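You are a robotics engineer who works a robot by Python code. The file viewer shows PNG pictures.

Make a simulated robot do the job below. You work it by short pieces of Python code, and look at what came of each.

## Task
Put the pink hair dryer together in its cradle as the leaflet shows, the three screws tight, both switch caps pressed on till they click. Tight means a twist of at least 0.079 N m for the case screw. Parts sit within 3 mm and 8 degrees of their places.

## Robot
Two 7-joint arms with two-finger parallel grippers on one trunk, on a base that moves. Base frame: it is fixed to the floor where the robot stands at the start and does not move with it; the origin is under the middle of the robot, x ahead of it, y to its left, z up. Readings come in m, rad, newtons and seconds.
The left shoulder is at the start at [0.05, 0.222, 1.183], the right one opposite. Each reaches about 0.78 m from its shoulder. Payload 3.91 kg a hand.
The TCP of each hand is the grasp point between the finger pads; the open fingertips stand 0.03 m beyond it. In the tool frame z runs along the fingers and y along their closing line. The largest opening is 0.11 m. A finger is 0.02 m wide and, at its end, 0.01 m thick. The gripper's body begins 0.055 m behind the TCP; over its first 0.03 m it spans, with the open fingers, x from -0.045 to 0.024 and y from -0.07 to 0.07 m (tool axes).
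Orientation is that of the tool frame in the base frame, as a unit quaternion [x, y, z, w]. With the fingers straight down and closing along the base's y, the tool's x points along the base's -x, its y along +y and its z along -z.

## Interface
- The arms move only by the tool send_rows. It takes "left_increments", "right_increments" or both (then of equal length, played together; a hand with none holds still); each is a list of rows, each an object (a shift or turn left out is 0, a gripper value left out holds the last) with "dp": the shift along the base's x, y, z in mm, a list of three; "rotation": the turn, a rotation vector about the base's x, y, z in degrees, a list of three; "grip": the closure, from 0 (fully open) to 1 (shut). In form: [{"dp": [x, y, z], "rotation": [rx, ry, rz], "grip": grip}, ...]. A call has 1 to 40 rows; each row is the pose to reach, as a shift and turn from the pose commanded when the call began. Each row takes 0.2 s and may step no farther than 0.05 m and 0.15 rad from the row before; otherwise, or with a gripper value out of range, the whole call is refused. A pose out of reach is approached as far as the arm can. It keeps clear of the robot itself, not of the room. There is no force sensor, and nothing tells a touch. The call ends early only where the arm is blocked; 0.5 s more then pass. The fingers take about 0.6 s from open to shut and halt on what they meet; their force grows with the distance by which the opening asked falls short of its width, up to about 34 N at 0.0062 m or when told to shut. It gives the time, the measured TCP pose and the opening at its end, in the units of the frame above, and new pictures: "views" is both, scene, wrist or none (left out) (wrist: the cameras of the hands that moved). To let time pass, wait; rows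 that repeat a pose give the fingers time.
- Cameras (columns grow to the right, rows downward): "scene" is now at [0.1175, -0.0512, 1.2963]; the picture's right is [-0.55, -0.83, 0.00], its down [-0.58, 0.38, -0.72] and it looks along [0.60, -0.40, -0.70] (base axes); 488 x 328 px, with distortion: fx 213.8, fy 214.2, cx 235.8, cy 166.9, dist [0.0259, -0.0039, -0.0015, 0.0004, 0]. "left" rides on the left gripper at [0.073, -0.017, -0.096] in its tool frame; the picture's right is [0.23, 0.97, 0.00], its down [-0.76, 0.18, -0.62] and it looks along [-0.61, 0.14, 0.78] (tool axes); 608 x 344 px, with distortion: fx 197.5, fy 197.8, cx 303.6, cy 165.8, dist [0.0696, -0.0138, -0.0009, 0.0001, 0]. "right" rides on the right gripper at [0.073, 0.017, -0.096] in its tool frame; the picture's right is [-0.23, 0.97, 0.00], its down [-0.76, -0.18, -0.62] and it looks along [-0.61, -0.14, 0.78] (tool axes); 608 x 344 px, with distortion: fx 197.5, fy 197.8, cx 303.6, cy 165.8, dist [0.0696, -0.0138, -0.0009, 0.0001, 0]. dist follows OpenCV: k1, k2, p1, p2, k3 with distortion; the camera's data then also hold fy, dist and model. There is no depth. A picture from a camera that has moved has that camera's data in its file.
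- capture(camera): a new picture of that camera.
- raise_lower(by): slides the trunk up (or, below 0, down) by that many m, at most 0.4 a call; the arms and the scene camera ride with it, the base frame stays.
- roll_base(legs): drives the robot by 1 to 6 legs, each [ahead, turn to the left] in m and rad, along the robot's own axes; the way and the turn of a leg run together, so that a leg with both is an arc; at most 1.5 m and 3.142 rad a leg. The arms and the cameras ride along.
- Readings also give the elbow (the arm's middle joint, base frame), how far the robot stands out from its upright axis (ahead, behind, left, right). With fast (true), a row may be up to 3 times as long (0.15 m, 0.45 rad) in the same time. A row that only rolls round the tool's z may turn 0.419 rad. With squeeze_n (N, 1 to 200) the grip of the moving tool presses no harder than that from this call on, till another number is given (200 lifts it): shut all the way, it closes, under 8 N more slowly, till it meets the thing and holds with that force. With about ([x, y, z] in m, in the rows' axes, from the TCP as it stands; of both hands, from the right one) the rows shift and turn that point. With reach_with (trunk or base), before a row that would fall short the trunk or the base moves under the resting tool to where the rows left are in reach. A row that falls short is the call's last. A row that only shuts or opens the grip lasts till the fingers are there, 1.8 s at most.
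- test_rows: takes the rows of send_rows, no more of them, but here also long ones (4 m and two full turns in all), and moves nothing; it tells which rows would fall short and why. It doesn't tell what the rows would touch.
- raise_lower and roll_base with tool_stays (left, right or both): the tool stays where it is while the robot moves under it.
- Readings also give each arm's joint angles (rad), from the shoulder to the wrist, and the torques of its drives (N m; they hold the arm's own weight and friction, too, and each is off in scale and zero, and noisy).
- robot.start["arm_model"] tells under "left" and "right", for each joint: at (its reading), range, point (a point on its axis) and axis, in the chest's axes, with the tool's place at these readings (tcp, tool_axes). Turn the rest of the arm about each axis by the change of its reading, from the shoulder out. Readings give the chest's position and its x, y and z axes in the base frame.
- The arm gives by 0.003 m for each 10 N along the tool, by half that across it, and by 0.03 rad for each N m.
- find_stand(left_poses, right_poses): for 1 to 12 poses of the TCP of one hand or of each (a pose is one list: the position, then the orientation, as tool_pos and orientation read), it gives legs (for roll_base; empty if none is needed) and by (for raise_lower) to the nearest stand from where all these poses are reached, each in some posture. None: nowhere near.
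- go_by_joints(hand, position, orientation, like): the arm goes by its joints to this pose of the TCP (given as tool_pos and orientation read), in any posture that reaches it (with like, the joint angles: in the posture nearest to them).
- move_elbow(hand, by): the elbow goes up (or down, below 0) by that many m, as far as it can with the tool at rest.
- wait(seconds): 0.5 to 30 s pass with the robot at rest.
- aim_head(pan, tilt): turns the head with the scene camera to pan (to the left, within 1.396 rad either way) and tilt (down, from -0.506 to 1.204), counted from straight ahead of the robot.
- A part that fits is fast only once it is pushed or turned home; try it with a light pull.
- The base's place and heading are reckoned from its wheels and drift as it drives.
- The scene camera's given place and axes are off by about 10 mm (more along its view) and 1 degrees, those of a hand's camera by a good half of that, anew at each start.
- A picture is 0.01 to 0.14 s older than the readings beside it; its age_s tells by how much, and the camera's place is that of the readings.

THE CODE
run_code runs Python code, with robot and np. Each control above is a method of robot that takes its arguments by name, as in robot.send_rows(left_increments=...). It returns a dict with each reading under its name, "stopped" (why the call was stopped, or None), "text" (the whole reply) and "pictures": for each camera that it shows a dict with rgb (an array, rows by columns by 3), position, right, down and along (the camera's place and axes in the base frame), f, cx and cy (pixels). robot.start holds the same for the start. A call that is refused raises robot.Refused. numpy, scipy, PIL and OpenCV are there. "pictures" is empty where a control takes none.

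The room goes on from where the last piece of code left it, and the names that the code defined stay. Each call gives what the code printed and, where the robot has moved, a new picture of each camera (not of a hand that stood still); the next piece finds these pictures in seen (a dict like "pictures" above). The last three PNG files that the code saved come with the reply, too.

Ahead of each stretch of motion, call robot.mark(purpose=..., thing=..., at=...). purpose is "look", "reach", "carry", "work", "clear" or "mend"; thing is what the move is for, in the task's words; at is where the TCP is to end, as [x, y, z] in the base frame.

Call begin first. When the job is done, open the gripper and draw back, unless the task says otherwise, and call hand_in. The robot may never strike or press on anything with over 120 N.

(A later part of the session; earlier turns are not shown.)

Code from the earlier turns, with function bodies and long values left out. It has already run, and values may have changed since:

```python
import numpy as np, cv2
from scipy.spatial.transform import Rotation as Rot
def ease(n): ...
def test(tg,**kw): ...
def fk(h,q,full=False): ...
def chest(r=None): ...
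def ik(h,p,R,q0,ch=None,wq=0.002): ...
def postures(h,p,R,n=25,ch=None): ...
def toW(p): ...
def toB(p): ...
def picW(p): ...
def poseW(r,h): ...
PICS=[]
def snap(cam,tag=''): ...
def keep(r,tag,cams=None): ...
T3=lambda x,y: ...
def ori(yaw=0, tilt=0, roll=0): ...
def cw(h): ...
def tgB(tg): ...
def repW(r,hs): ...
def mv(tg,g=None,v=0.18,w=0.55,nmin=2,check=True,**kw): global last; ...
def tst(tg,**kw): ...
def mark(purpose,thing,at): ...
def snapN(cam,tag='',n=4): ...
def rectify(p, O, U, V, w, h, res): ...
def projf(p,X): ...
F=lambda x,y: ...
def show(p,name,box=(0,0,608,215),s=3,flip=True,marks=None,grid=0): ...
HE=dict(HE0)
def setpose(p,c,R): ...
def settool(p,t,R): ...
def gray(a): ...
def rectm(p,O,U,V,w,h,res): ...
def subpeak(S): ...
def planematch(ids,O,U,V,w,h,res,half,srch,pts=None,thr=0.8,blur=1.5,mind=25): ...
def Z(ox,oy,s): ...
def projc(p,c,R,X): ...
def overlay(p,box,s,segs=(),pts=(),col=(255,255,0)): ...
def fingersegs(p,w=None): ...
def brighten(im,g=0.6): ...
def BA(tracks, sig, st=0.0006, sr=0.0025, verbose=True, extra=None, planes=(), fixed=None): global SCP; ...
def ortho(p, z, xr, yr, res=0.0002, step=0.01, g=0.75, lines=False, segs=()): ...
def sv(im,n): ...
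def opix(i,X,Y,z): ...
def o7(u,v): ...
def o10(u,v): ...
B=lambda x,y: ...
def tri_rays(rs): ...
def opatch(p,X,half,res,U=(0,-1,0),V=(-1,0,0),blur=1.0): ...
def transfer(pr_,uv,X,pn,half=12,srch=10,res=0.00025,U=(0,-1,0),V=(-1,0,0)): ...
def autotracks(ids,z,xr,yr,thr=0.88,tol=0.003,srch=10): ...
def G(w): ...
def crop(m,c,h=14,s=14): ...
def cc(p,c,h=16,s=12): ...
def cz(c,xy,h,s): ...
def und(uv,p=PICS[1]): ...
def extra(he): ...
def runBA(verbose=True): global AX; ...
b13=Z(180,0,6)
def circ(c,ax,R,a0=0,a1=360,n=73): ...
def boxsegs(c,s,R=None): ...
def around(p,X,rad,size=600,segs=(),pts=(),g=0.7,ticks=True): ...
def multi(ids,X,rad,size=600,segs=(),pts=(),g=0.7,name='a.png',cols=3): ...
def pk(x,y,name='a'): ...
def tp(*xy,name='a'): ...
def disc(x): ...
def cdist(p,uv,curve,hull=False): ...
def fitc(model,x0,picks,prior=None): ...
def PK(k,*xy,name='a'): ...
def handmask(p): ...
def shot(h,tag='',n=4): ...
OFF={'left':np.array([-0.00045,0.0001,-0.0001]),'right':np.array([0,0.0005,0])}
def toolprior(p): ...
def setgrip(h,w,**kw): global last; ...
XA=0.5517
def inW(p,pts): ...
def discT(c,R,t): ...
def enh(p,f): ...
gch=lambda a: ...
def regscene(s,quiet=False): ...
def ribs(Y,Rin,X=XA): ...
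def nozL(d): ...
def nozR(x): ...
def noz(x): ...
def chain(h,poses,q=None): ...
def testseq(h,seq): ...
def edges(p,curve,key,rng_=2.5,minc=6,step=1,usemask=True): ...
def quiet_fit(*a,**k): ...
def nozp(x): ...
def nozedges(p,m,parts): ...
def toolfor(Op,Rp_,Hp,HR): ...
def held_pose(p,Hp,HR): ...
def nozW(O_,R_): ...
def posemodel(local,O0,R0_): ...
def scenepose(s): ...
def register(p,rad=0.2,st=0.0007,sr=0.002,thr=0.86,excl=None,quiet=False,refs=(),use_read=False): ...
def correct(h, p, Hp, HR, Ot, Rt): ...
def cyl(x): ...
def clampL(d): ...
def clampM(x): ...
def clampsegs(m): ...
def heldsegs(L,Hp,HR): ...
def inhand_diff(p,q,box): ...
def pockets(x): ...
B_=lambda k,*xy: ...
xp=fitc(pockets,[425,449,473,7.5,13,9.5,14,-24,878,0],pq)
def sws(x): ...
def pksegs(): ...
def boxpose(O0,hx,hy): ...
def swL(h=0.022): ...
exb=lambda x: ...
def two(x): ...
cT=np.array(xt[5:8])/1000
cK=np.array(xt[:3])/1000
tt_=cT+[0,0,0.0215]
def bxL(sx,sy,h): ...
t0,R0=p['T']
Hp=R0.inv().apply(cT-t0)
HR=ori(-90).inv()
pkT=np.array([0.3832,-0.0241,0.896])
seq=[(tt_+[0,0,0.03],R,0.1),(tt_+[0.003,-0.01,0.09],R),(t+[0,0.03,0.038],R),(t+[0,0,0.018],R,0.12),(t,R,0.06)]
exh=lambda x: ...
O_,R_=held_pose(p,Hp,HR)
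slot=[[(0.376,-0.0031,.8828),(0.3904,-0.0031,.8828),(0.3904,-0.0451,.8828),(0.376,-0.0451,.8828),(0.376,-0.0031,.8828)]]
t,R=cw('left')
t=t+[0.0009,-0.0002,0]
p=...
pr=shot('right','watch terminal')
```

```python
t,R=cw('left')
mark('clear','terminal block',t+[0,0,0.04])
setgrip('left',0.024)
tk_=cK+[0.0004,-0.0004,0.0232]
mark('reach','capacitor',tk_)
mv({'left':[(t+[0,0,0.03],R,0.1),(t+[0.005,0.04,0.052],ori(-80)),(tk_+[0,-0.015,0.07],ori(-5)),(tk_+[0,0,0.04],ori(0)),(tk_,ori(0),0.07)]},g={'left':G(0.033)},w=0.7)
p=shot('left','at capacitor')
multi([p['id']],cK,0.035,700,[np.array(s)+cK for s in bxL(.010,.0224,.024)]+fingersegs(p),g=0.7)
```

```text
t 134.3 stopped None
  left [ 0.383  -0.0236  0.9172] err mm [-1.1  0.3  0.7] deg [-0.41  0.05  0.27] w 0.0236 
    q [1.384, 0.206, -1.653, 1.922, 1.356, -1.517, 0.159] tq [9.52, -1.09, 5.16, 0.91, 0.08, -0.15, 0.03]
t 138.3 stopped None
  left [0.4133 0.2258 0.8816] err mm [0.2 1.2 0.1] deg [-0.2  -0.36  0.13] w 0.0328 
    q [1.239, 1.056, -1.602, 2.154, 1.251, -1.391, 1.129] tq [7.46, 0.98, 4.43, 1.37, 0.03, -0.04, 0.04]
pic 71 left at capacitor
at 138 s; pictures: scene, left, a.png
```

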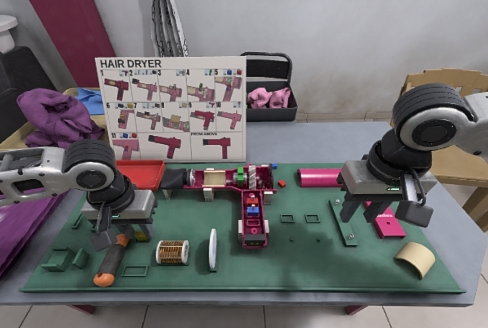

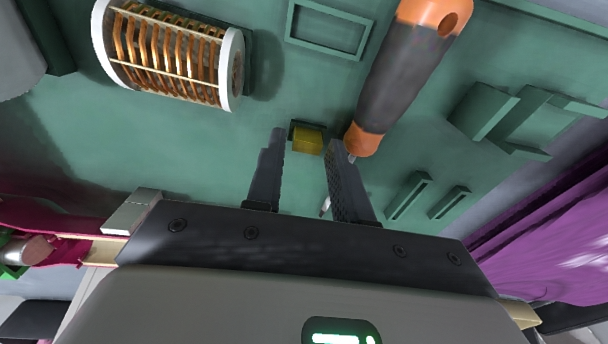

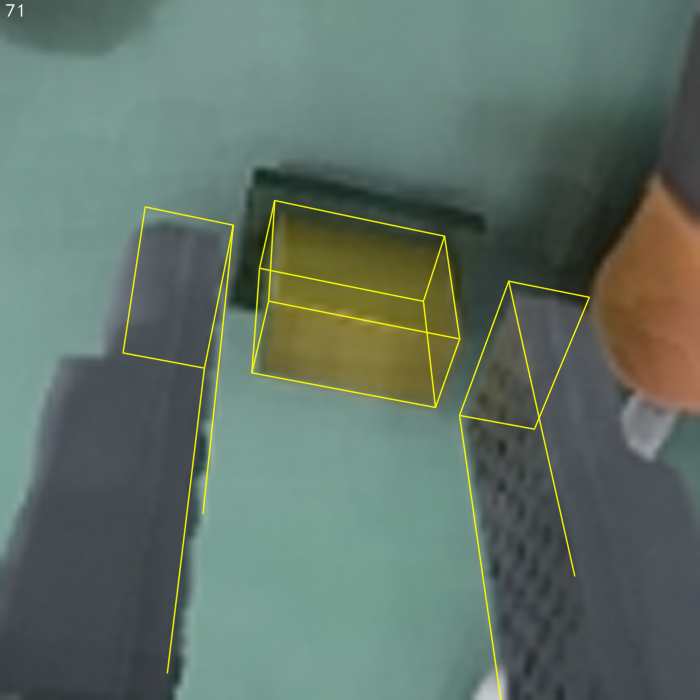

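```python
setgrip('left',None,squeeze_n=20)
t0,R0=p['T']; Hp=R0.inv().apply(cK-t0); print(Hp); Hp[1]=0; HR=ori(0).inv()
pkK=np.array([xp[0],xp[7],895])/1000
t,R=toolfor(pkK+[0,0,0.0125],Rot.identity(),Hp,HR); t=t-OFF['left']
mark('carry','capacitor',t)
mv({'left':[(tk_+[0,0,0.03],R,0.1),(tk_+[0.003,-0.015,0.085],R),(t+[0,0.03,0.037],R),(t+[0,0,0.02],R,0.12),(t,R,0.06)]},v=0.2)
exh=lambda x:exb(x) or (0.435<x[0]<0.5 and -0.045<x[1]<0.003) or (x[0]<0.395 and -0.05<x[1]<0.003)
p=shot('left','capacitor hover'); register(p,excl=exh); pr=shot('right','watch capacitor'); settool(pr,*PICS[65]['T'])
O_,R_=held_pose(p,Hp,HR); print(O_,np.degrees(R_.as_rotvec()))
multi([p['id'],pr['id']],pkK,0.03,900,heldsegs(bxL(.010,.0224,.024),Hp,HR)(p)+pksegs()[:1],g=0.55)
```

```text
t 139.1 stopped None
  left [0.4133 0.2259 0.8815] err mm [ 0.2  1.3 -0. ] deg [-0.2  -0.36  0.13] w 0.0211 
    q [1.237, 1.056, -1.602, 2.154, 1.25, -1.391, 1.129] tq [7.5, 1.36, 4.38, 1.43, 0.08, -0.09, 0.01]
[0.0002 0.     0.0232]
t 142.0 stopped None
  left [ 0.4265 -0.025   0.9321] err mm [ 0.1 -0.7  1.3] deg [ 0.01 -0.11  0.24] w 0.0211 
    q [1.389, 0.201, -1.573, 1.785, 1.386, -1.574, 1.585] tq [10.4, -1.16, 5.35, 0.99, 0.03, -0.01, 0.07]
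pic 72 left capacitor hover
reg 72 n 8 0 med 1.12 0.00 T-cmd mm [ 0.12 -0.    0.98] deg [ 0.01 -0.08  0.13]
pic 73 right watch capacitor
[ 0.4263 -0.0244  0.9086] [ 0.0144 -0.0829  0.1251]
at 142 s; pictures: scene, left, a.png
```

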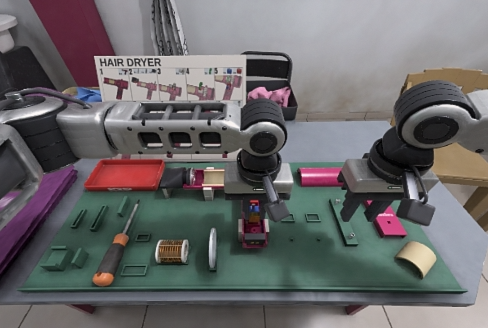

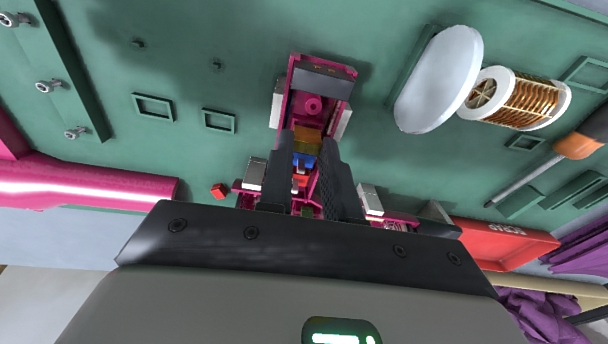

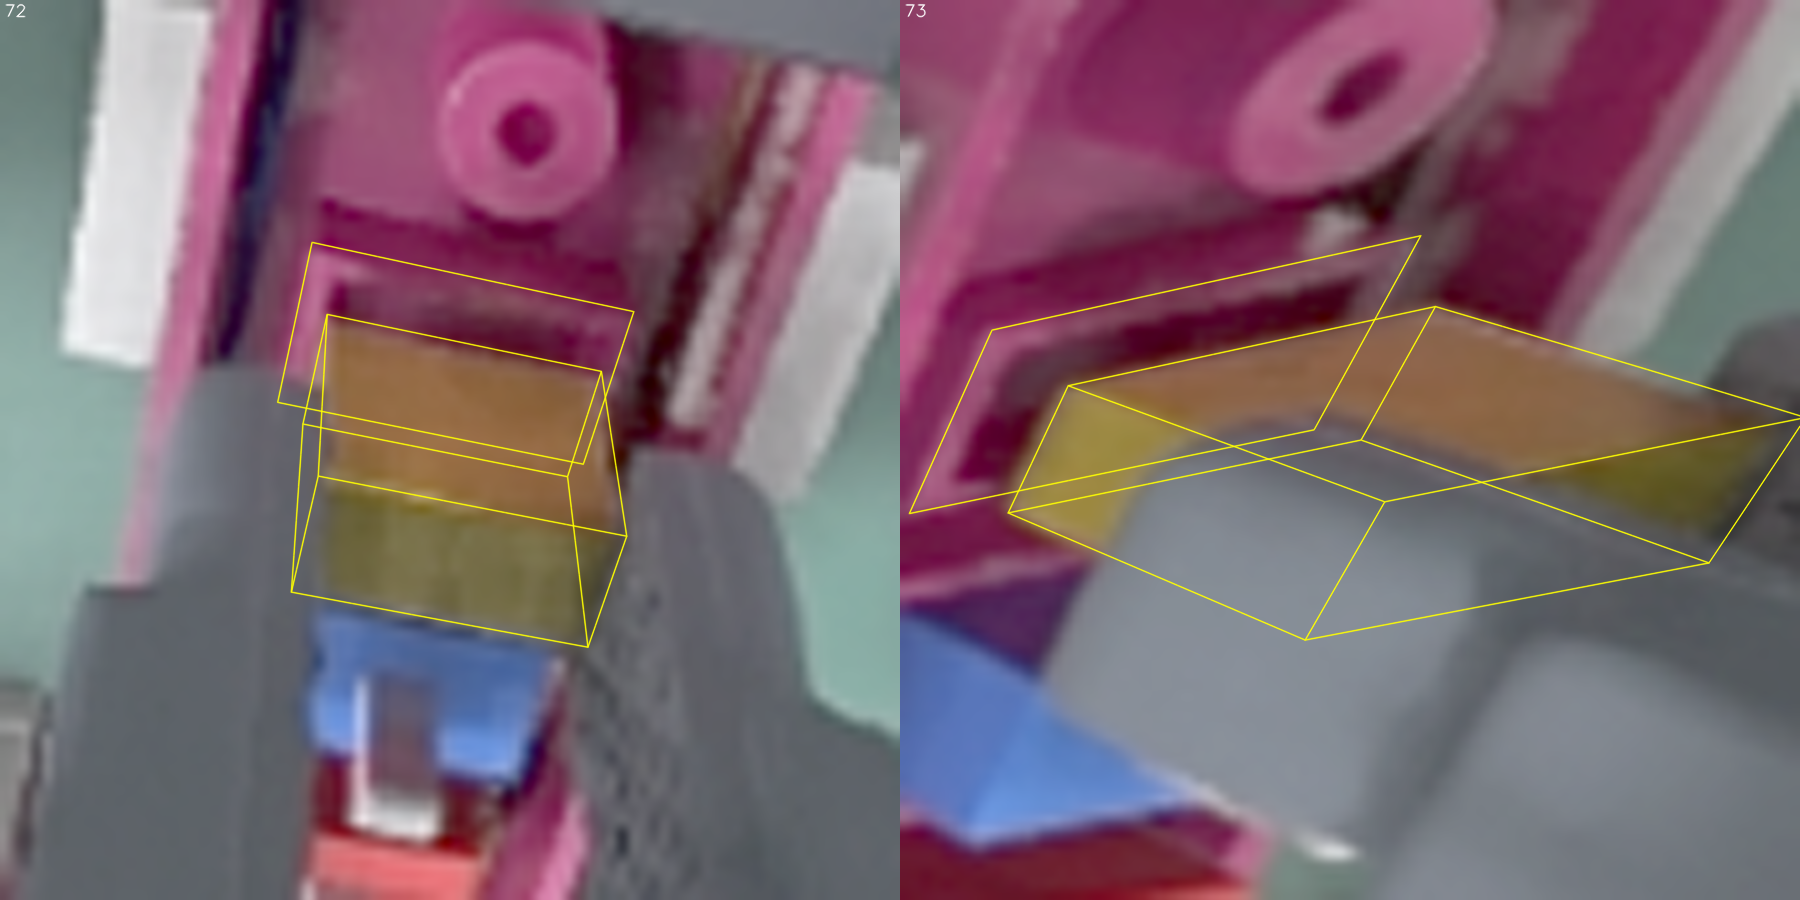

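```python
t,R=cw('left'); t=t+[-0.0007,0.0003,0]
mark('carry','capacitor',t+[0,0,-0.0145])
mv({'left':[(t+[0,0,-0.002],R),(t+[0,0,-0.009],R)]},v=0.018)
p=shot('left','capacitor entering'); exk=lambda x:exh(x) or (0.415<x[0]<0.44 and -0.045<x[1]<-0.003); register(p,st=0.001,refs=[PICS[72]],excl=exk)
if p['T'][0][2]-p['cmd'][0][2]<0.0018:
    mv({'left':[(t+[0,0,-0.0148],R)]},v=0.025)
    p=shot('left','capacitor down'); register(p,st=0.001,refs=[PICS[72]],excl=exk)
print(held_pose(p,Hp,HR)[0])
pr=shot('right','watch capacitor'); settool(pr,*PICS[65]['T'])
multi([p['id'],pr['id']],pkK,0.03,600,heldsegs(bxL(.010,.0224,.016),Hp,HR)(p),g=0.55)
multi([72,45,49,47,11,71],(0.366,0.095,0.862),0.075,650,g=0.8,name='b.png')
```

```text
t 143.2 stopped None
  left [ 0.4251 -0.0243  0.9225] err mm [-0.7 -0.2  0.7] deg [ 0.01 -0.11  0.24] w 0.0211 
    q [1.374, 0.202, -1.587, 1.784, 1.367, -1.56, 1.585] tq [9.8, -1.25, 5.13, 1.14, 0.03, 0.04, 0.02]
pic 74 left capacitor entering
reg 74 n 8 0 med 0.33 0.00 T-cmd mm [-0.21  0.22  0.97] deg [ 0.02 -0.11  0.16]
t 144.0 stopped None
  left [ 0.4258 -0.0243  0.917 ] err mm [ 0.1 -0.3  1. ] deg [ 0.01 -0.11  0.24] w 0.0211 
    q [1.365, 0.202, -1.593, 1.78, 1.356, -1.552, 1.583] tq [9.05, -1.42, 4.41, 0.29, -0.08, -0.08, -0.04]
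pic 75 left capacitor down
reg 75 n 6 0 med 0.36 0.00 T-cmd mm [0.19 0.31 0.88] deg [ 0.03 -0.07  0.12]
[ 0.4257 -0.0237  0.8937]
pic 76 right watch capacitor
at 144 s; pictures: scene, left, a.png, b.png
```

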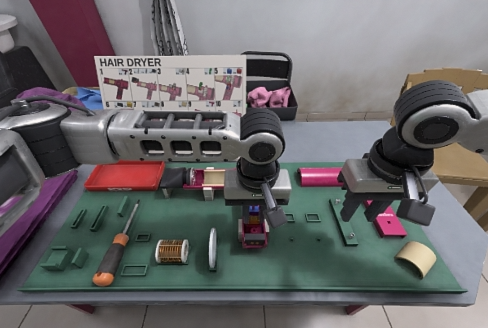

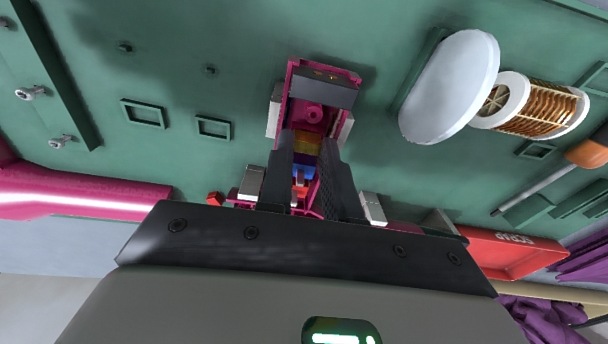

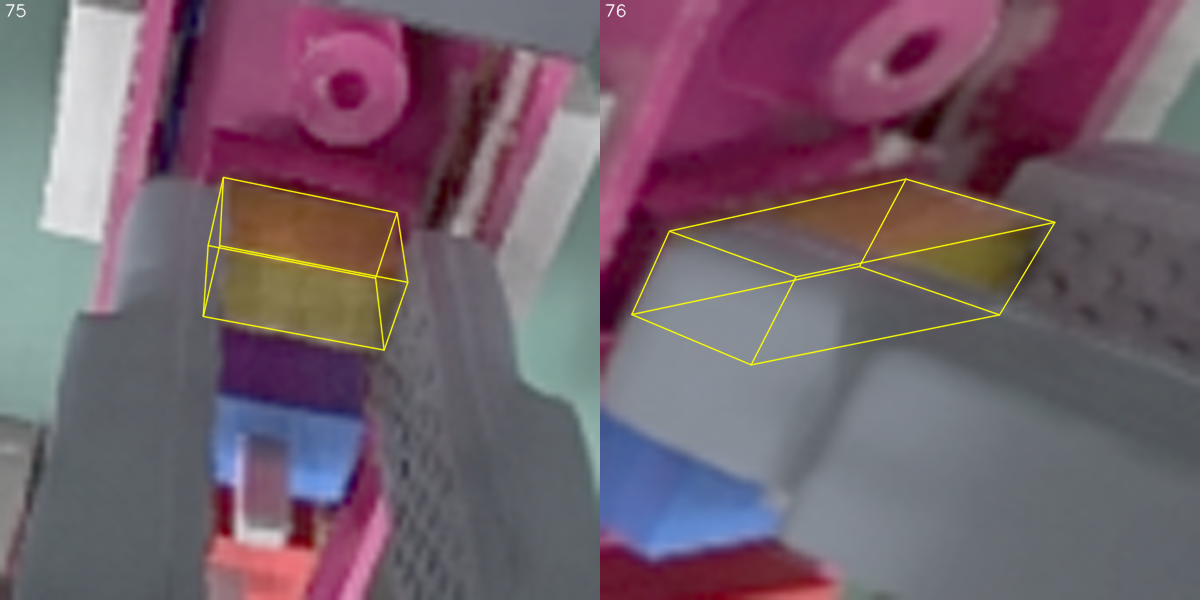

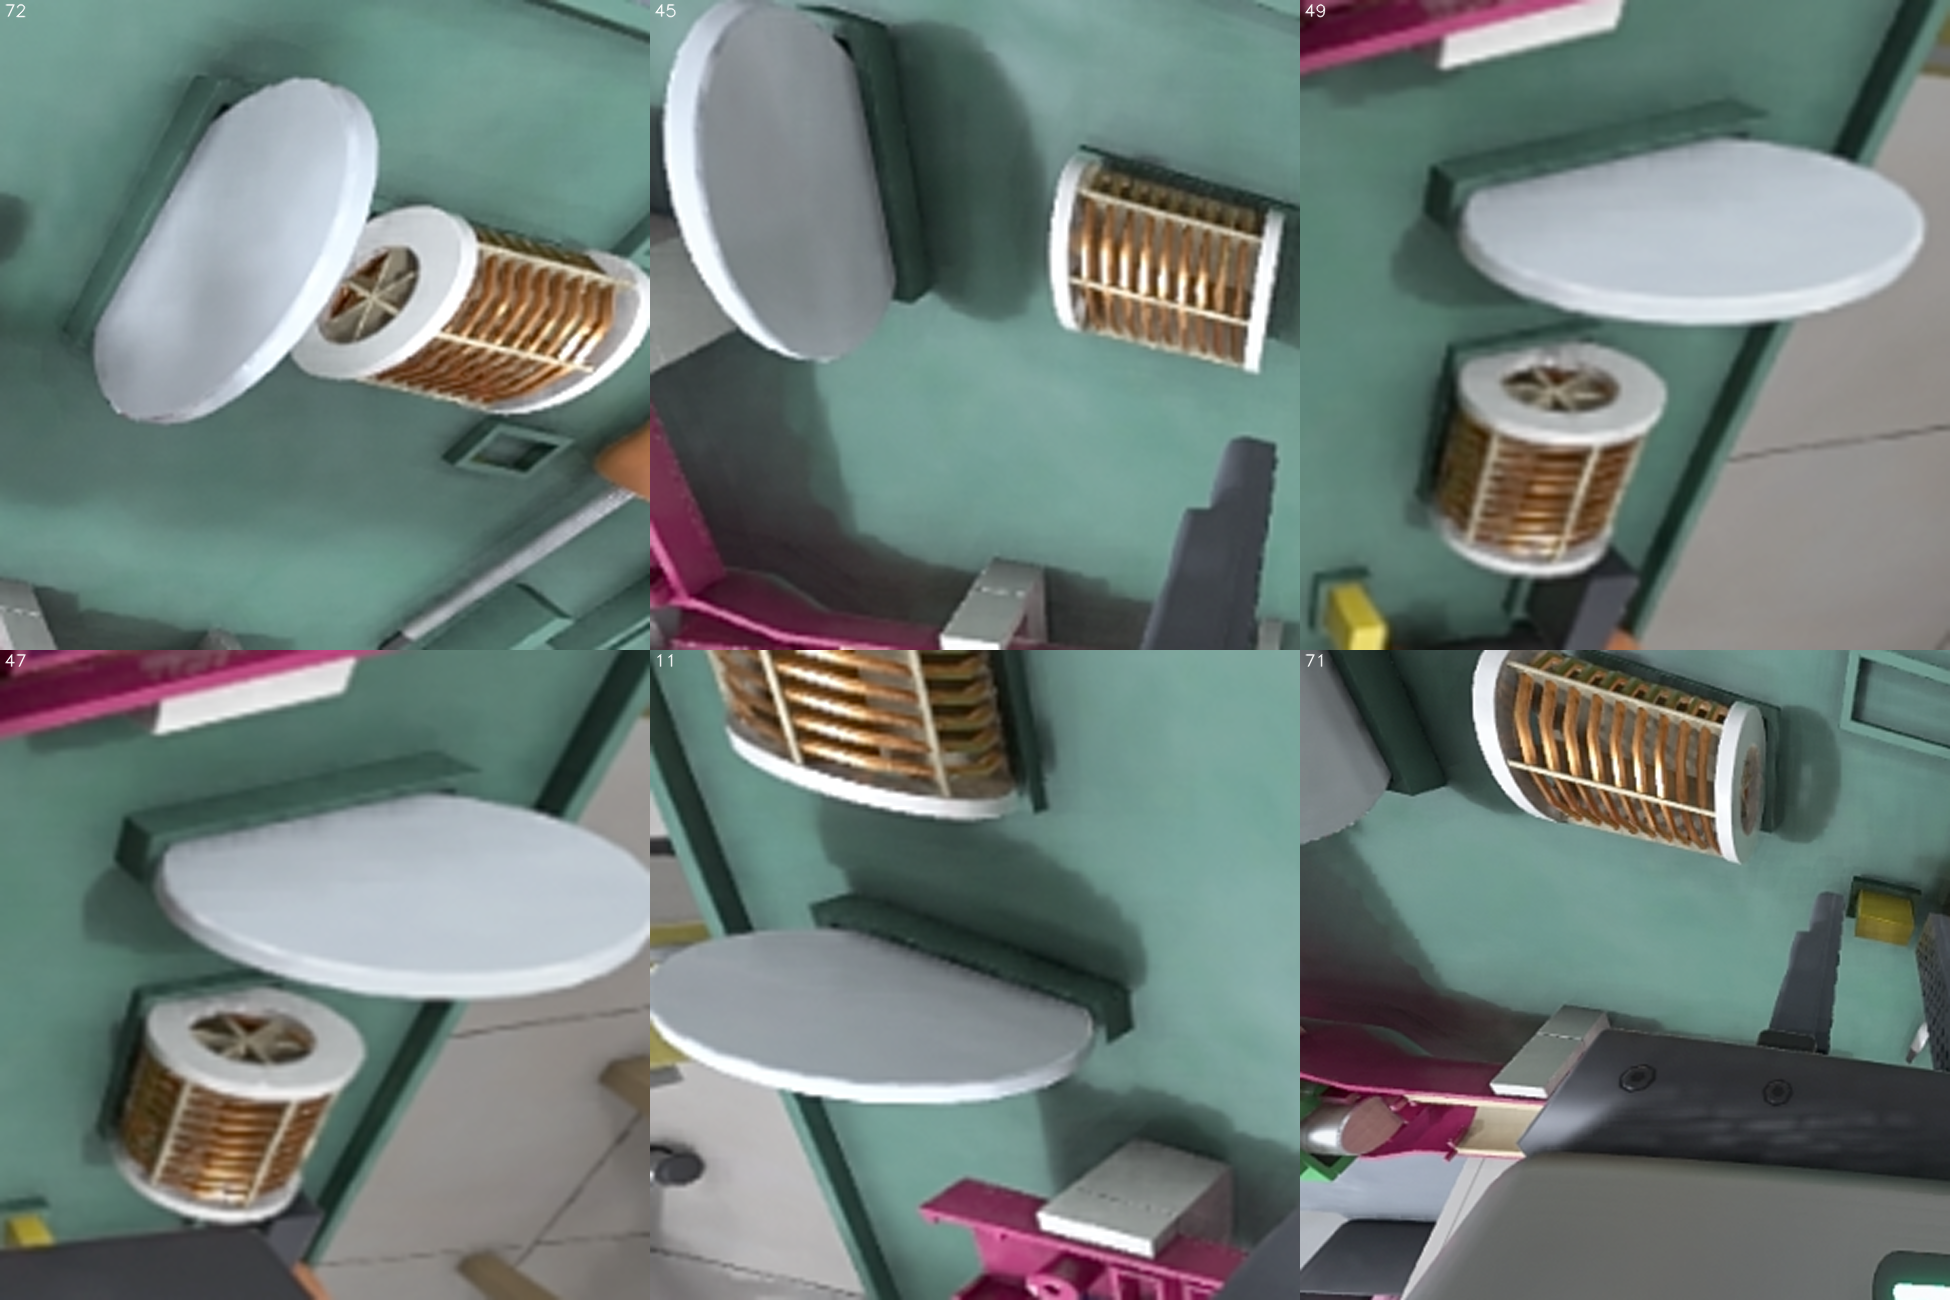

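```python
xF=fitc(disc,[366,50,871,37,5],B_('S',(300,79),(350,95),(378,160),(355,255),(290,350),(220,410),(170,423),(115,408),(95,360),(665,150),(685,40),(690,270),(760,345),(825,361),(880,320),(1462,235),(1520,295),(1620,320),(1740,323),(1870,295),(1924,230),(1860,165),(158,890),(230,960),(400,997),(560,985),(560,812),(720,1065),(850,1098),(980,1095),(1080,1055),(720,937)))
def heat(x):
    X,Y,Zc,R,L,t=np.array(x)/1000; f=lambda y:circ((X,y,Zc),(0,1,0),R)
    return {'b0':f(Y-L/2),'b1':f(Y-L/2+t),'a1':f(Y+L/2-t),'a0':f(Y+L/2),'hub':np.array((X,Y-L/2+0.001,Zc))}
xH=fitc(heat,[365,135,856,21.5,58,4],B_('Sb0,b1',(425,206),(470,225),(476,255),(440,330),(370,377),(320,376),(1051,250),(1062,175),(1060,322),(1458,390),(1560,344),(1666,395),(1560,448),(146,1035),(250,989),(365,1050),(260,1100),(730,740),(850,800),(980,818),(1473,700),(1500,785),(1540,818))+B_('Sa0,a1',(1281,215),(1275,290),(1258,372),(1258,270),(1745,702),(1765,760),(1752,840),(1738,863),(1715,800),(1540,578),(1440,530),(1605,550),(230,1223),(120,1165),(520,413),(600,380)))
sv(np.hstack([ortho(PICS[i],0.8828,(0.515,0.59),(0.022,0.108),0.00014) for i in(25,41,37)]),'a.png')
multi([25,41,43,36,51,17],(0.552,0.067,0.875),0.042,600,g=0.7,name='b.png')
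```

```text
fit [373.49  60.29 871.73  36.9    5.46] sd [0.08 0.08 0.16 0.1  0.29] 
 res px [-0.1  0.5 -0.3 -0.9 -0.3 -1.1 -0.4 -0.3 -0.   0.2  0.2 -1.9 -0.4  0.   0.7 -0.   0.1  0.4  0.8  0.5 -0.1 -1.1 -0.2 -0.4  0.3  1.  -2.3  1.9  0.6
  1.   1.3 -0.1]
fit [373.49 145.46 855.76  21.83  54.5    3.59] sd [0.07 0.09 0.14 0.08 0.27 0.24] 
 res px [ 0.  -0.2  0.3 -0.3 -0.8 -0.3 -0.9 -1.  -0.9 -0.2  0.1 -0.4  0.   0.2  0.5 -0.9 -0.2  0.7 -0.7 -1.1  1.6  0.7  0.2  0.4  0.2  0.6 -0.8 -0.4 -0.4
  1.6 -0.2  0.7 -0.2  0.9  0.1 -0.7  0.8 -0.5 -0. ]
at 144 s; pictures: a.png, b.png
```

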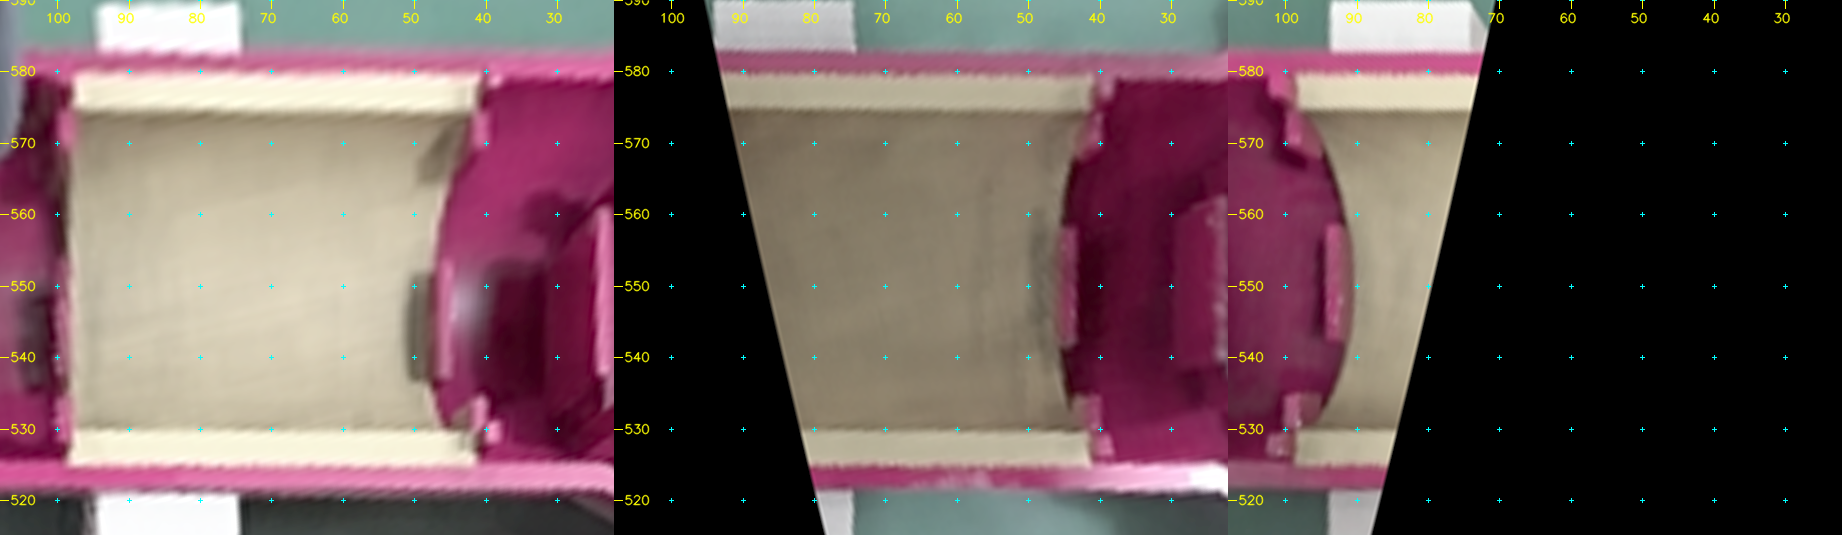

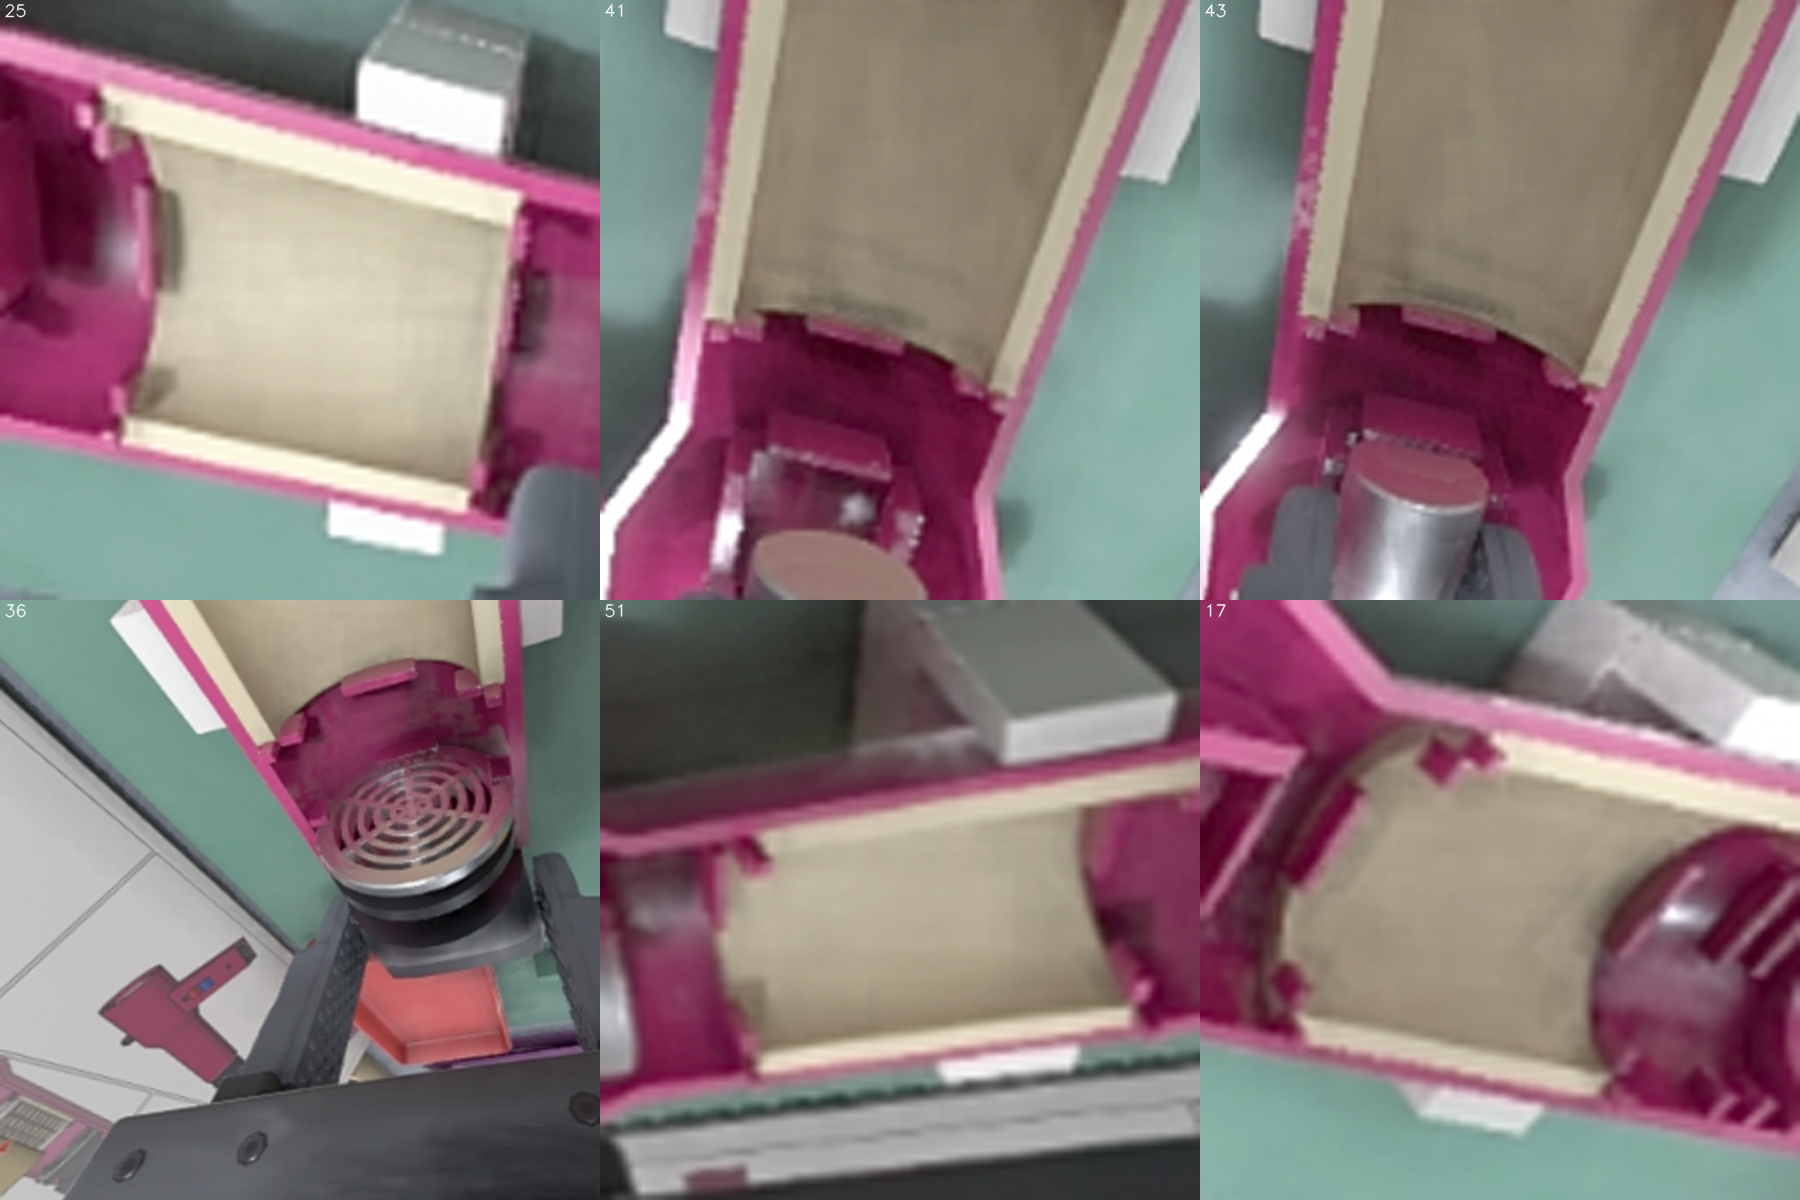

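```python
def toolpt(h,uv,x=0.0093):
    o=HE[h][0]; d=HE[h][1].apply(und(uv)); return o+d*(x-o[0])/d[0]
for n,uv in (('L in',(575,897)),('L out',(533,903)),('L mid',(597,800)),('L up',(478,1205))): q=toolpt('left',b13(*uv)); print(n,np.round([-q[1]-0.011,q[2]],4)*1000)
for n,uv in (('R in',(972,922)),('R out',(1018,930)),('R mid',(950,810)),('R up',(1118,1230))): q=toolpt('right',b13(*uv)); print(n,np.round([q[1]-0.0149,q[2]],4)*1000)
cF=np.array(xF[:3])/1000; tf_=cF+[0.0004,-0.0003,0.037-0.013+0.030]
t,R=cw('left')
mark('clear','capacitor',t+[0,0,0.04])
setgrip('left',0.031)
mark('reach','filter',tf_)
mv({'left':[(t+[0,0,0.035],R,0.1),(t+[-0.01,0.02,0.05],R),(tf_+[0,0,0.035],R),(tf_,R,0.07)]},g={'left':G(0.024)})
p=shot('left','at filter'); pr=shot('right','handle done'); settool(pr,*PICS[65]['T'])
multi([p['id']],cF+[0,0,0.012],0.05,600,list(disc(xF).values())+fingersegs(p),g=0.8)
multi([pr['id']],(0.43,-0.024,0.885),0.05,700,g=0.7,name='b.png')
```

```text
L in [11.4  0.7]
L out [15.4 -1.6]
L mid [10.8 20.8]
L up [ 14.5 -41.2]
R in [10.5  1.5]
R out [14.4 -1.2]
R mid [11.2 22.9]
R up [ 14.8 -37.9]
t 144.6 stopped None
  left [ 0.4252 -0.0238  0.916 ] err mm [-0.5  0.2  0. ] deg [ 0.02 -0.23  0.24] w 0.0311 
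    q [1.363, 0.202, -1.595, 1.778, 1.353, -1.55, 1.583] tq [10.05, -1.13, 5.43, 1.02, 0.08, -0.04, 0.03]
t 146.9 stopped None
  left [0.3729 0.0595 0.9258] err mm [-1.  -0.4  0.1] deg [-0.08 -0.35  0.24] w 0.024 
    q [1.333, 0.501, -1.595, 2.169, 1.314, -1.574, 1.672] tq [9.03, -0.29, 4.67, 1.36, 0.04, -0.07, 0.05]
pic 77 left at filter
pic 78 right handle done
at 147 s; pictures: scene, left, a.png, b.png
```

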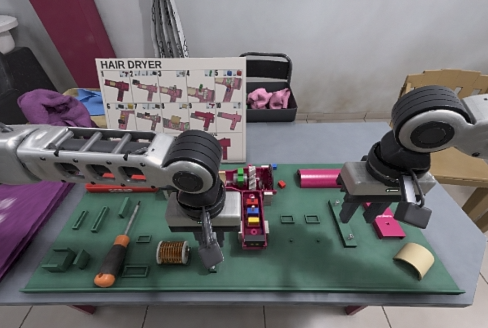

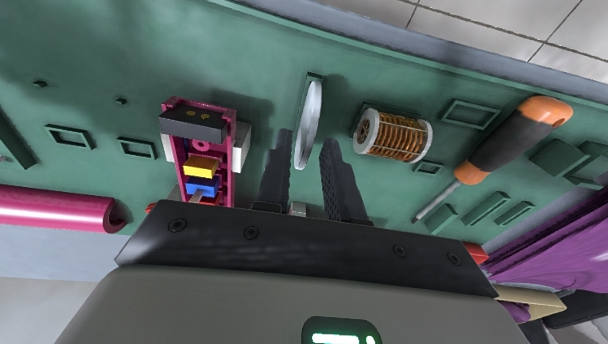

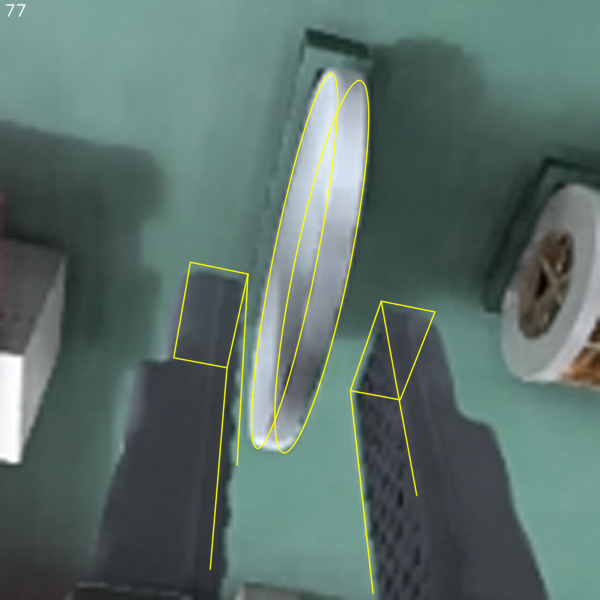

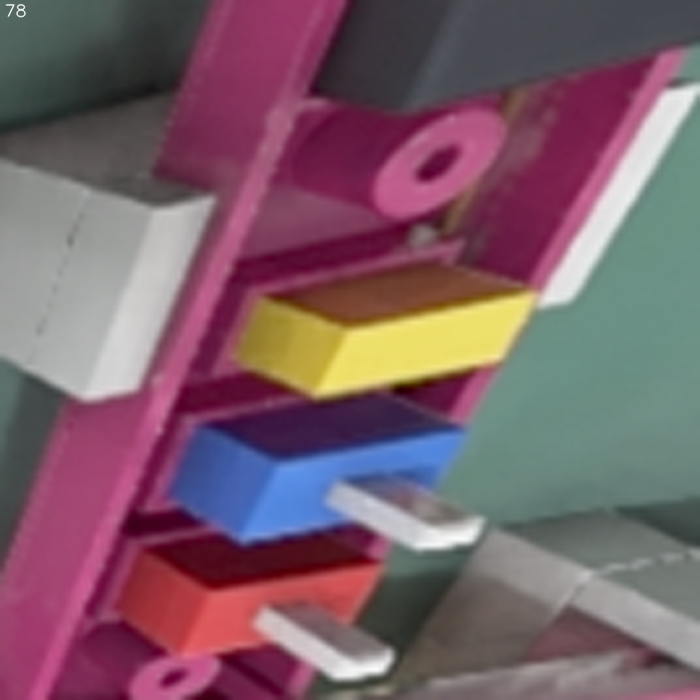

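```python
print(len(PICS), p['id'], cw('left'), cw('right'))
```

```text
79 77 (array([0.3739, 0.06  , 0.9257]), Rotation.from_matrix(array([[-1.,  0.,  0.],
                            [ 0.,  1.,  0.],
                            [ 0.,  0., -1.]]))) (array([ 0.405, -0.215,  0.96 ]), Rotation.from_matrix(array([[-1.,  0.,  0.],
                            [ 0.,  1.,  0.],
                            [ 0.,  0., -1.]])))
at 147 s; pictures: none, as the robot has not moved
```

```python
sv(cv2.resize(brighten(PICS[77]['rgb']),None,fx=2,fy=2,interpolation=cv2.INTER_CUBIC),'a.png')
sv(cv2.resize(brighten(PICS[6]['rgb'],0.9),None,fx=3,fy=3,interpolation=cv2.INTER_CUBIC),'b.png')
s=snapN('scene','now'); sv(cv2.resize(brighten(s['rgb'],0.9),None,fx=3,fy=3,interpolation=cv2.INTER_CUBIC),'c.png')
```

```text
pic 79 scene now
at 147 s; pictures: a.png, b.png, c.png
```

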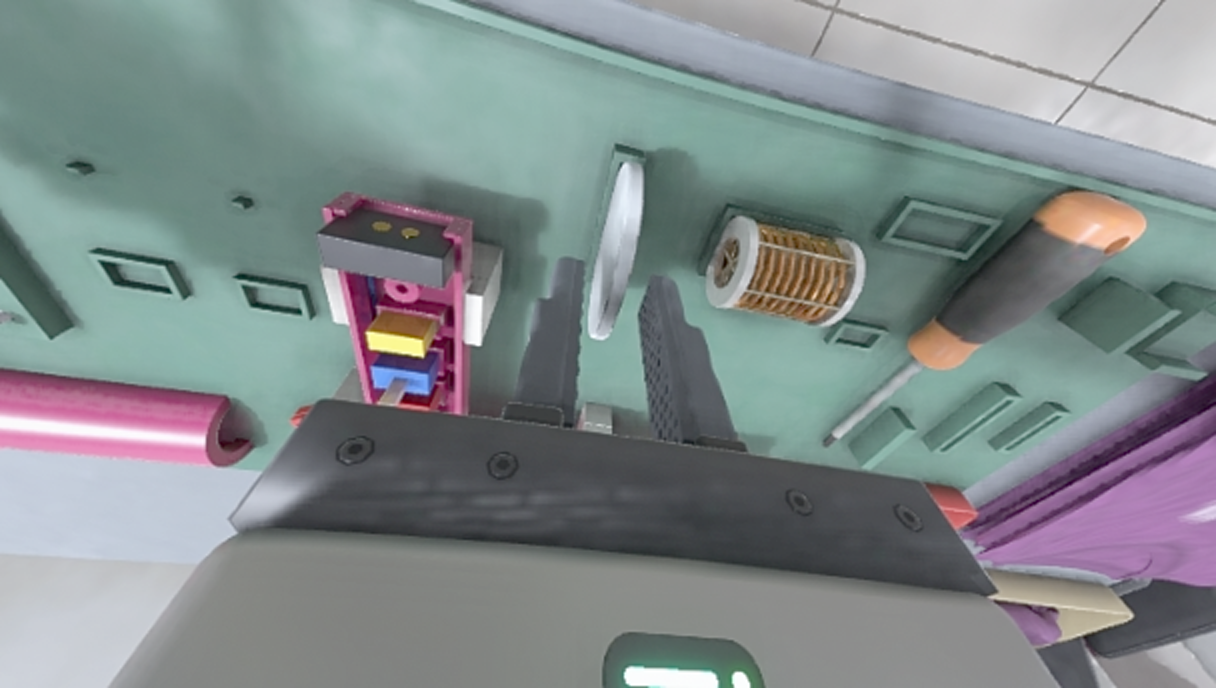

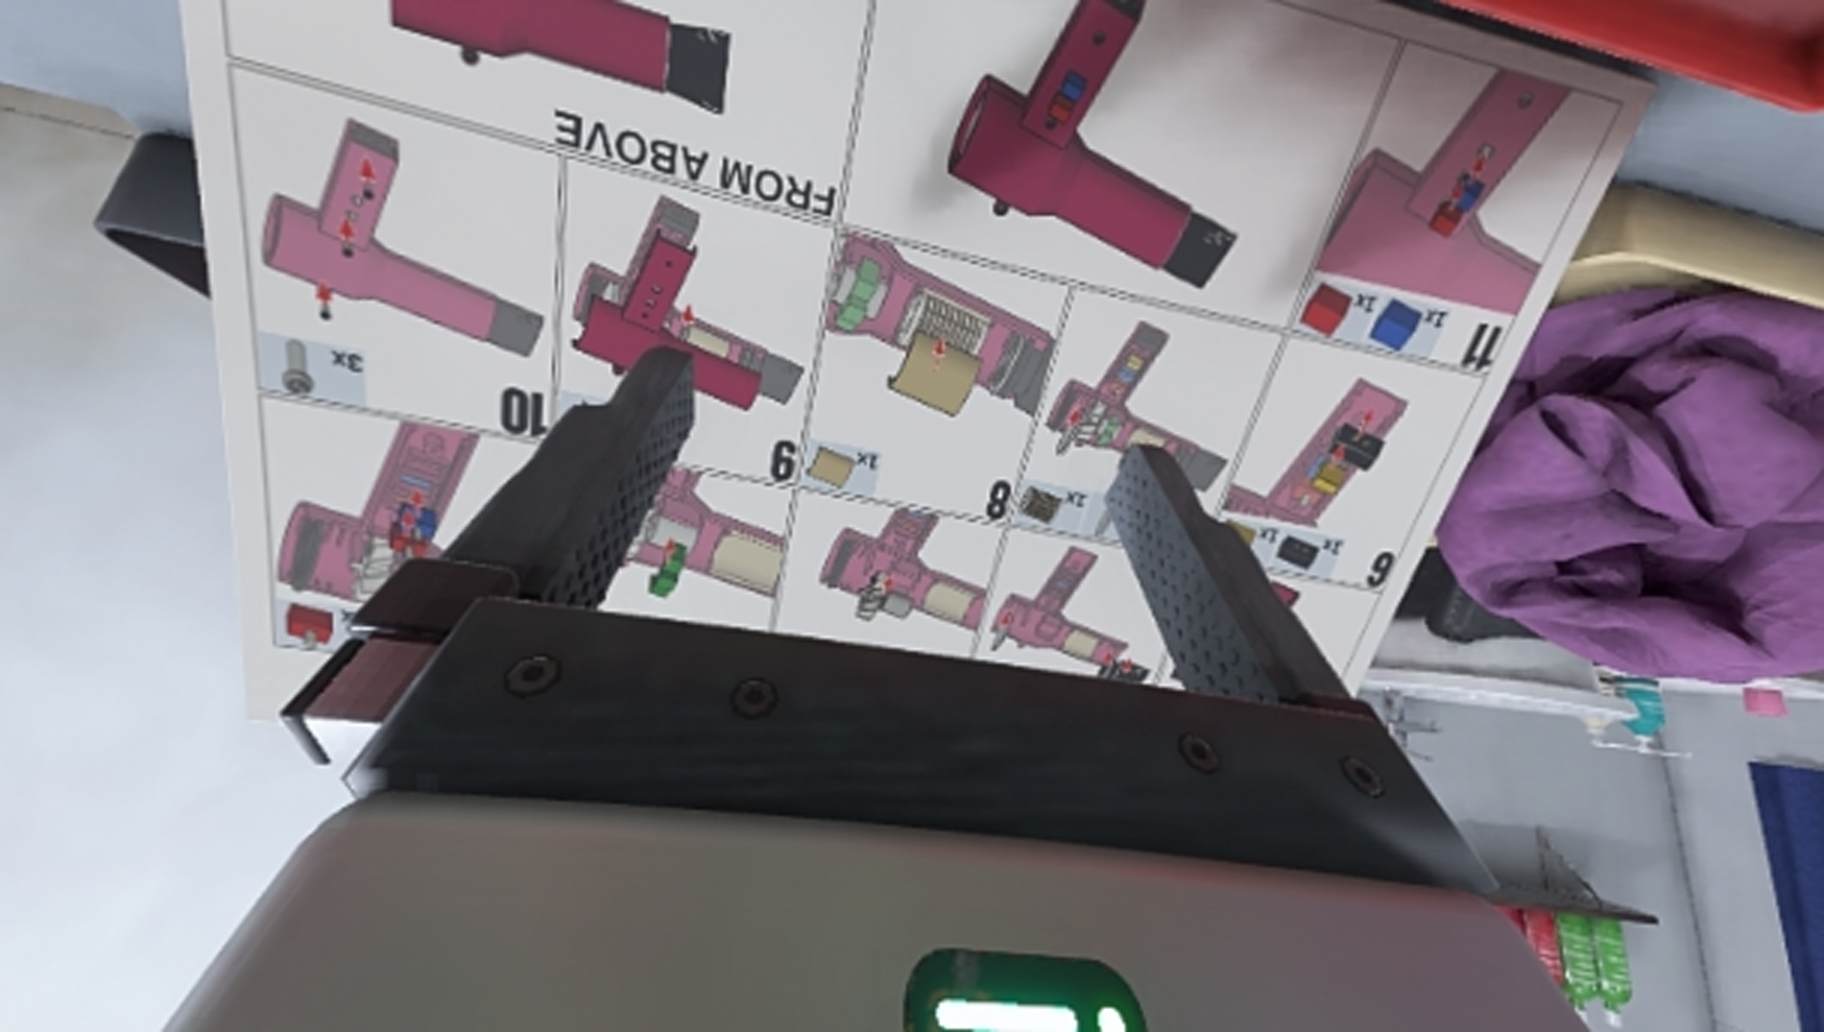

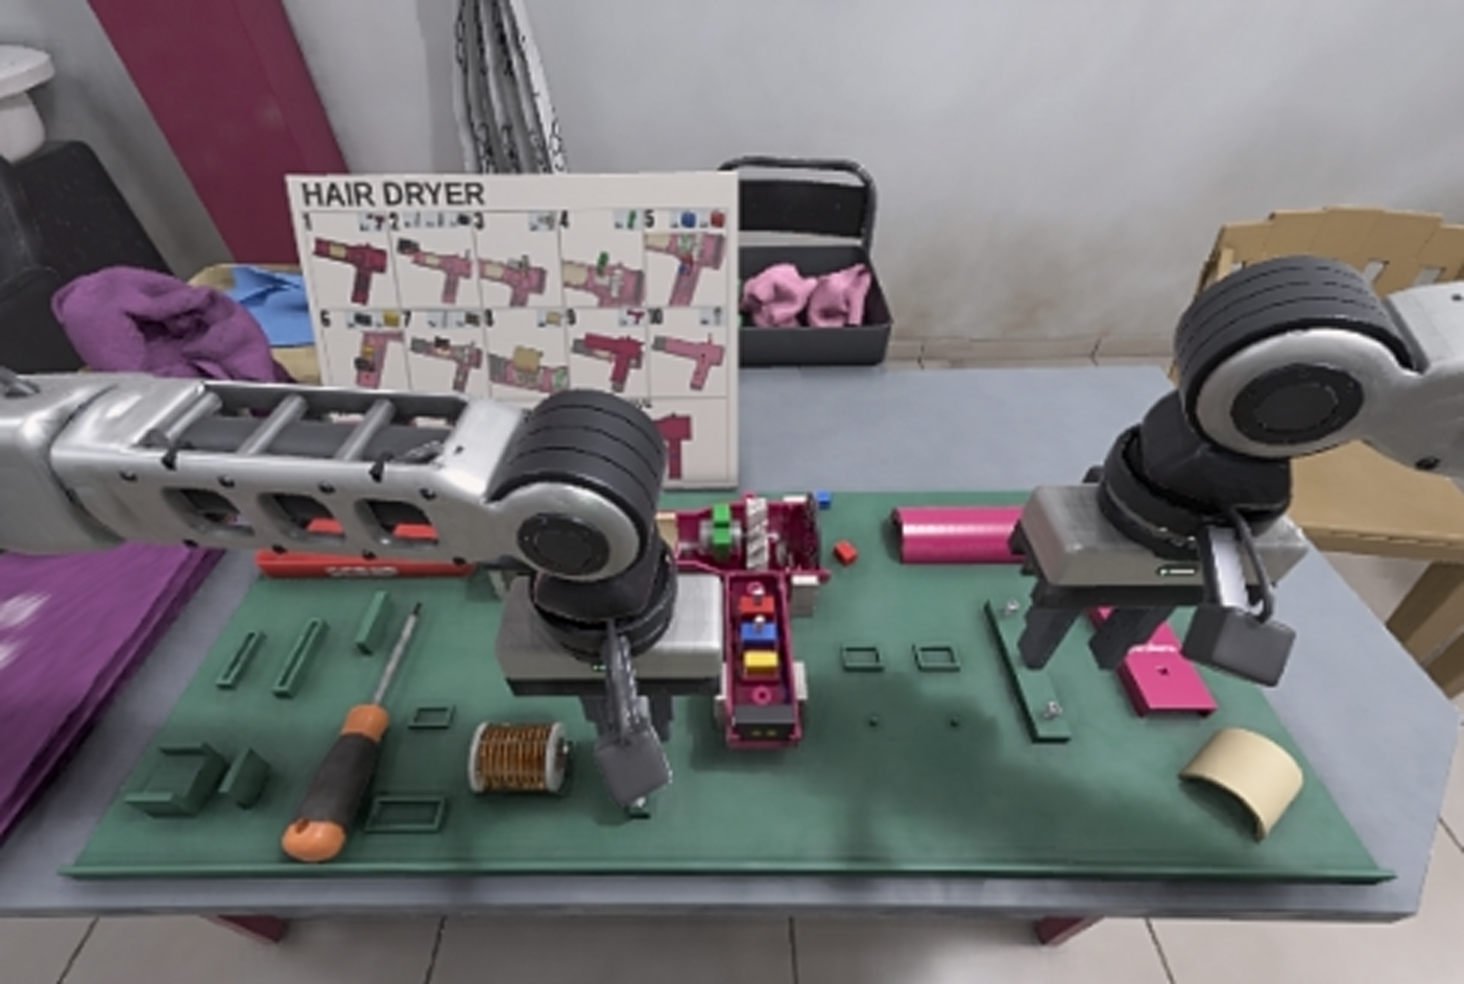

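```python
p=PICS[77]; t0,R0=p['T']
mark('reach','filter disc',cw('left')[0])
setgrip('left',None,squeeze_n=20)
pg=shot('left','filter gripped')
HpF=R0.inv().apply(np.array(cF)*(1e-3 if np.linalg.norm(cF)>10 else 1)-t0); print(HpF); HpF[1]=0; HRF=ori(0).inv()
LF={'+':circ((0,0.0025,0),(0,1,0),0.037),'-':circ((0,-0.0025,0),(0,1,0),0.037)}
OF=np.array([XA,-0.0565,0.8835]); tF,RF=toolfor(OF,Rot.identity(),HpF,HRF); print(tF)
tc=cw('left')[0]
mark('carry','filter disc',tF)
mv({'left':[(tc+[0,0,0.03],ori(0),0.1),(np.array([0.40,0.05,1.015]),ori(0)),(np.array([0.53,-0.05,1.025]),ori(0)),(tF+[0,0,0.07],ori(0),0.12),(tF+[0,0,0.042],ori(0),0.08)]})
p=shot('left','filter hover'); register(p,refs=[PICS[21],PICS[17]],excl=lambda x:exk(x))
pr=shot('right','watch filter'); settool(pr,*PICS[65]['T'])
print(inhand_diff(p,pg,(295,85,320,165)))
sg=lambda q:heldsegs(LF,HpF,HRF)(p)+ribs(-0.052,0.037)+ribs(-0.061,0.037)
multi([p['id'],pr['id']],(XA,-0.0565,0.90),0.06,800,segs=sg)
multi([p['id'],pr['id']],(XA,-0.0565,0.90),0.06,800,name='b.png')
print(held_pose(p,HpF,HRF)[0])
```

```text
t 148.4 stopped None
  left [0.3729 0.0595 0.9257] err mm [-1.  -0.4 -0. ] deg [-0.08 -0.35  0.24] w 0.0049 
    q [1.333, 0.501, -1.595, 2.171, 1.314, -1.574, 1.672] tq [9.07, -0.53, 4.68, 1.17, 0.07, -0.09, 0.01]
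pic 80 left filter gripped
[0.     0.0004 0.054 ]
[ 0.5517 -0.0565  0.9375]
t 151.3 stopped None
  left [ 0.5513 -0.0556  0.98  ] err mm [-0.4  0.9  0.5] deg [ 0.03 -0.34  0.13] w 0.0049 
    q [1.506, -0.016, -1.508, 1.143, 1.48, -1.599, 1.155] tq [12.59, -0.25, 4.75, 0.56, 0.02, -0.08, 0.03]
pic 81 left filter hover
reg 81 n 31 16 med 0.39 0.10 T-cmd mm [ 0.29 -0.33  0.64] deg [ 0.   -0.2   0.19]
pic 82 right watch filter
(array([0.29, 0.64], dtype=float32), 0.9)
[ 0.5522 -0.0568  0.9261]
at 151 s; pictures: scene, left, a.png, b.png
```

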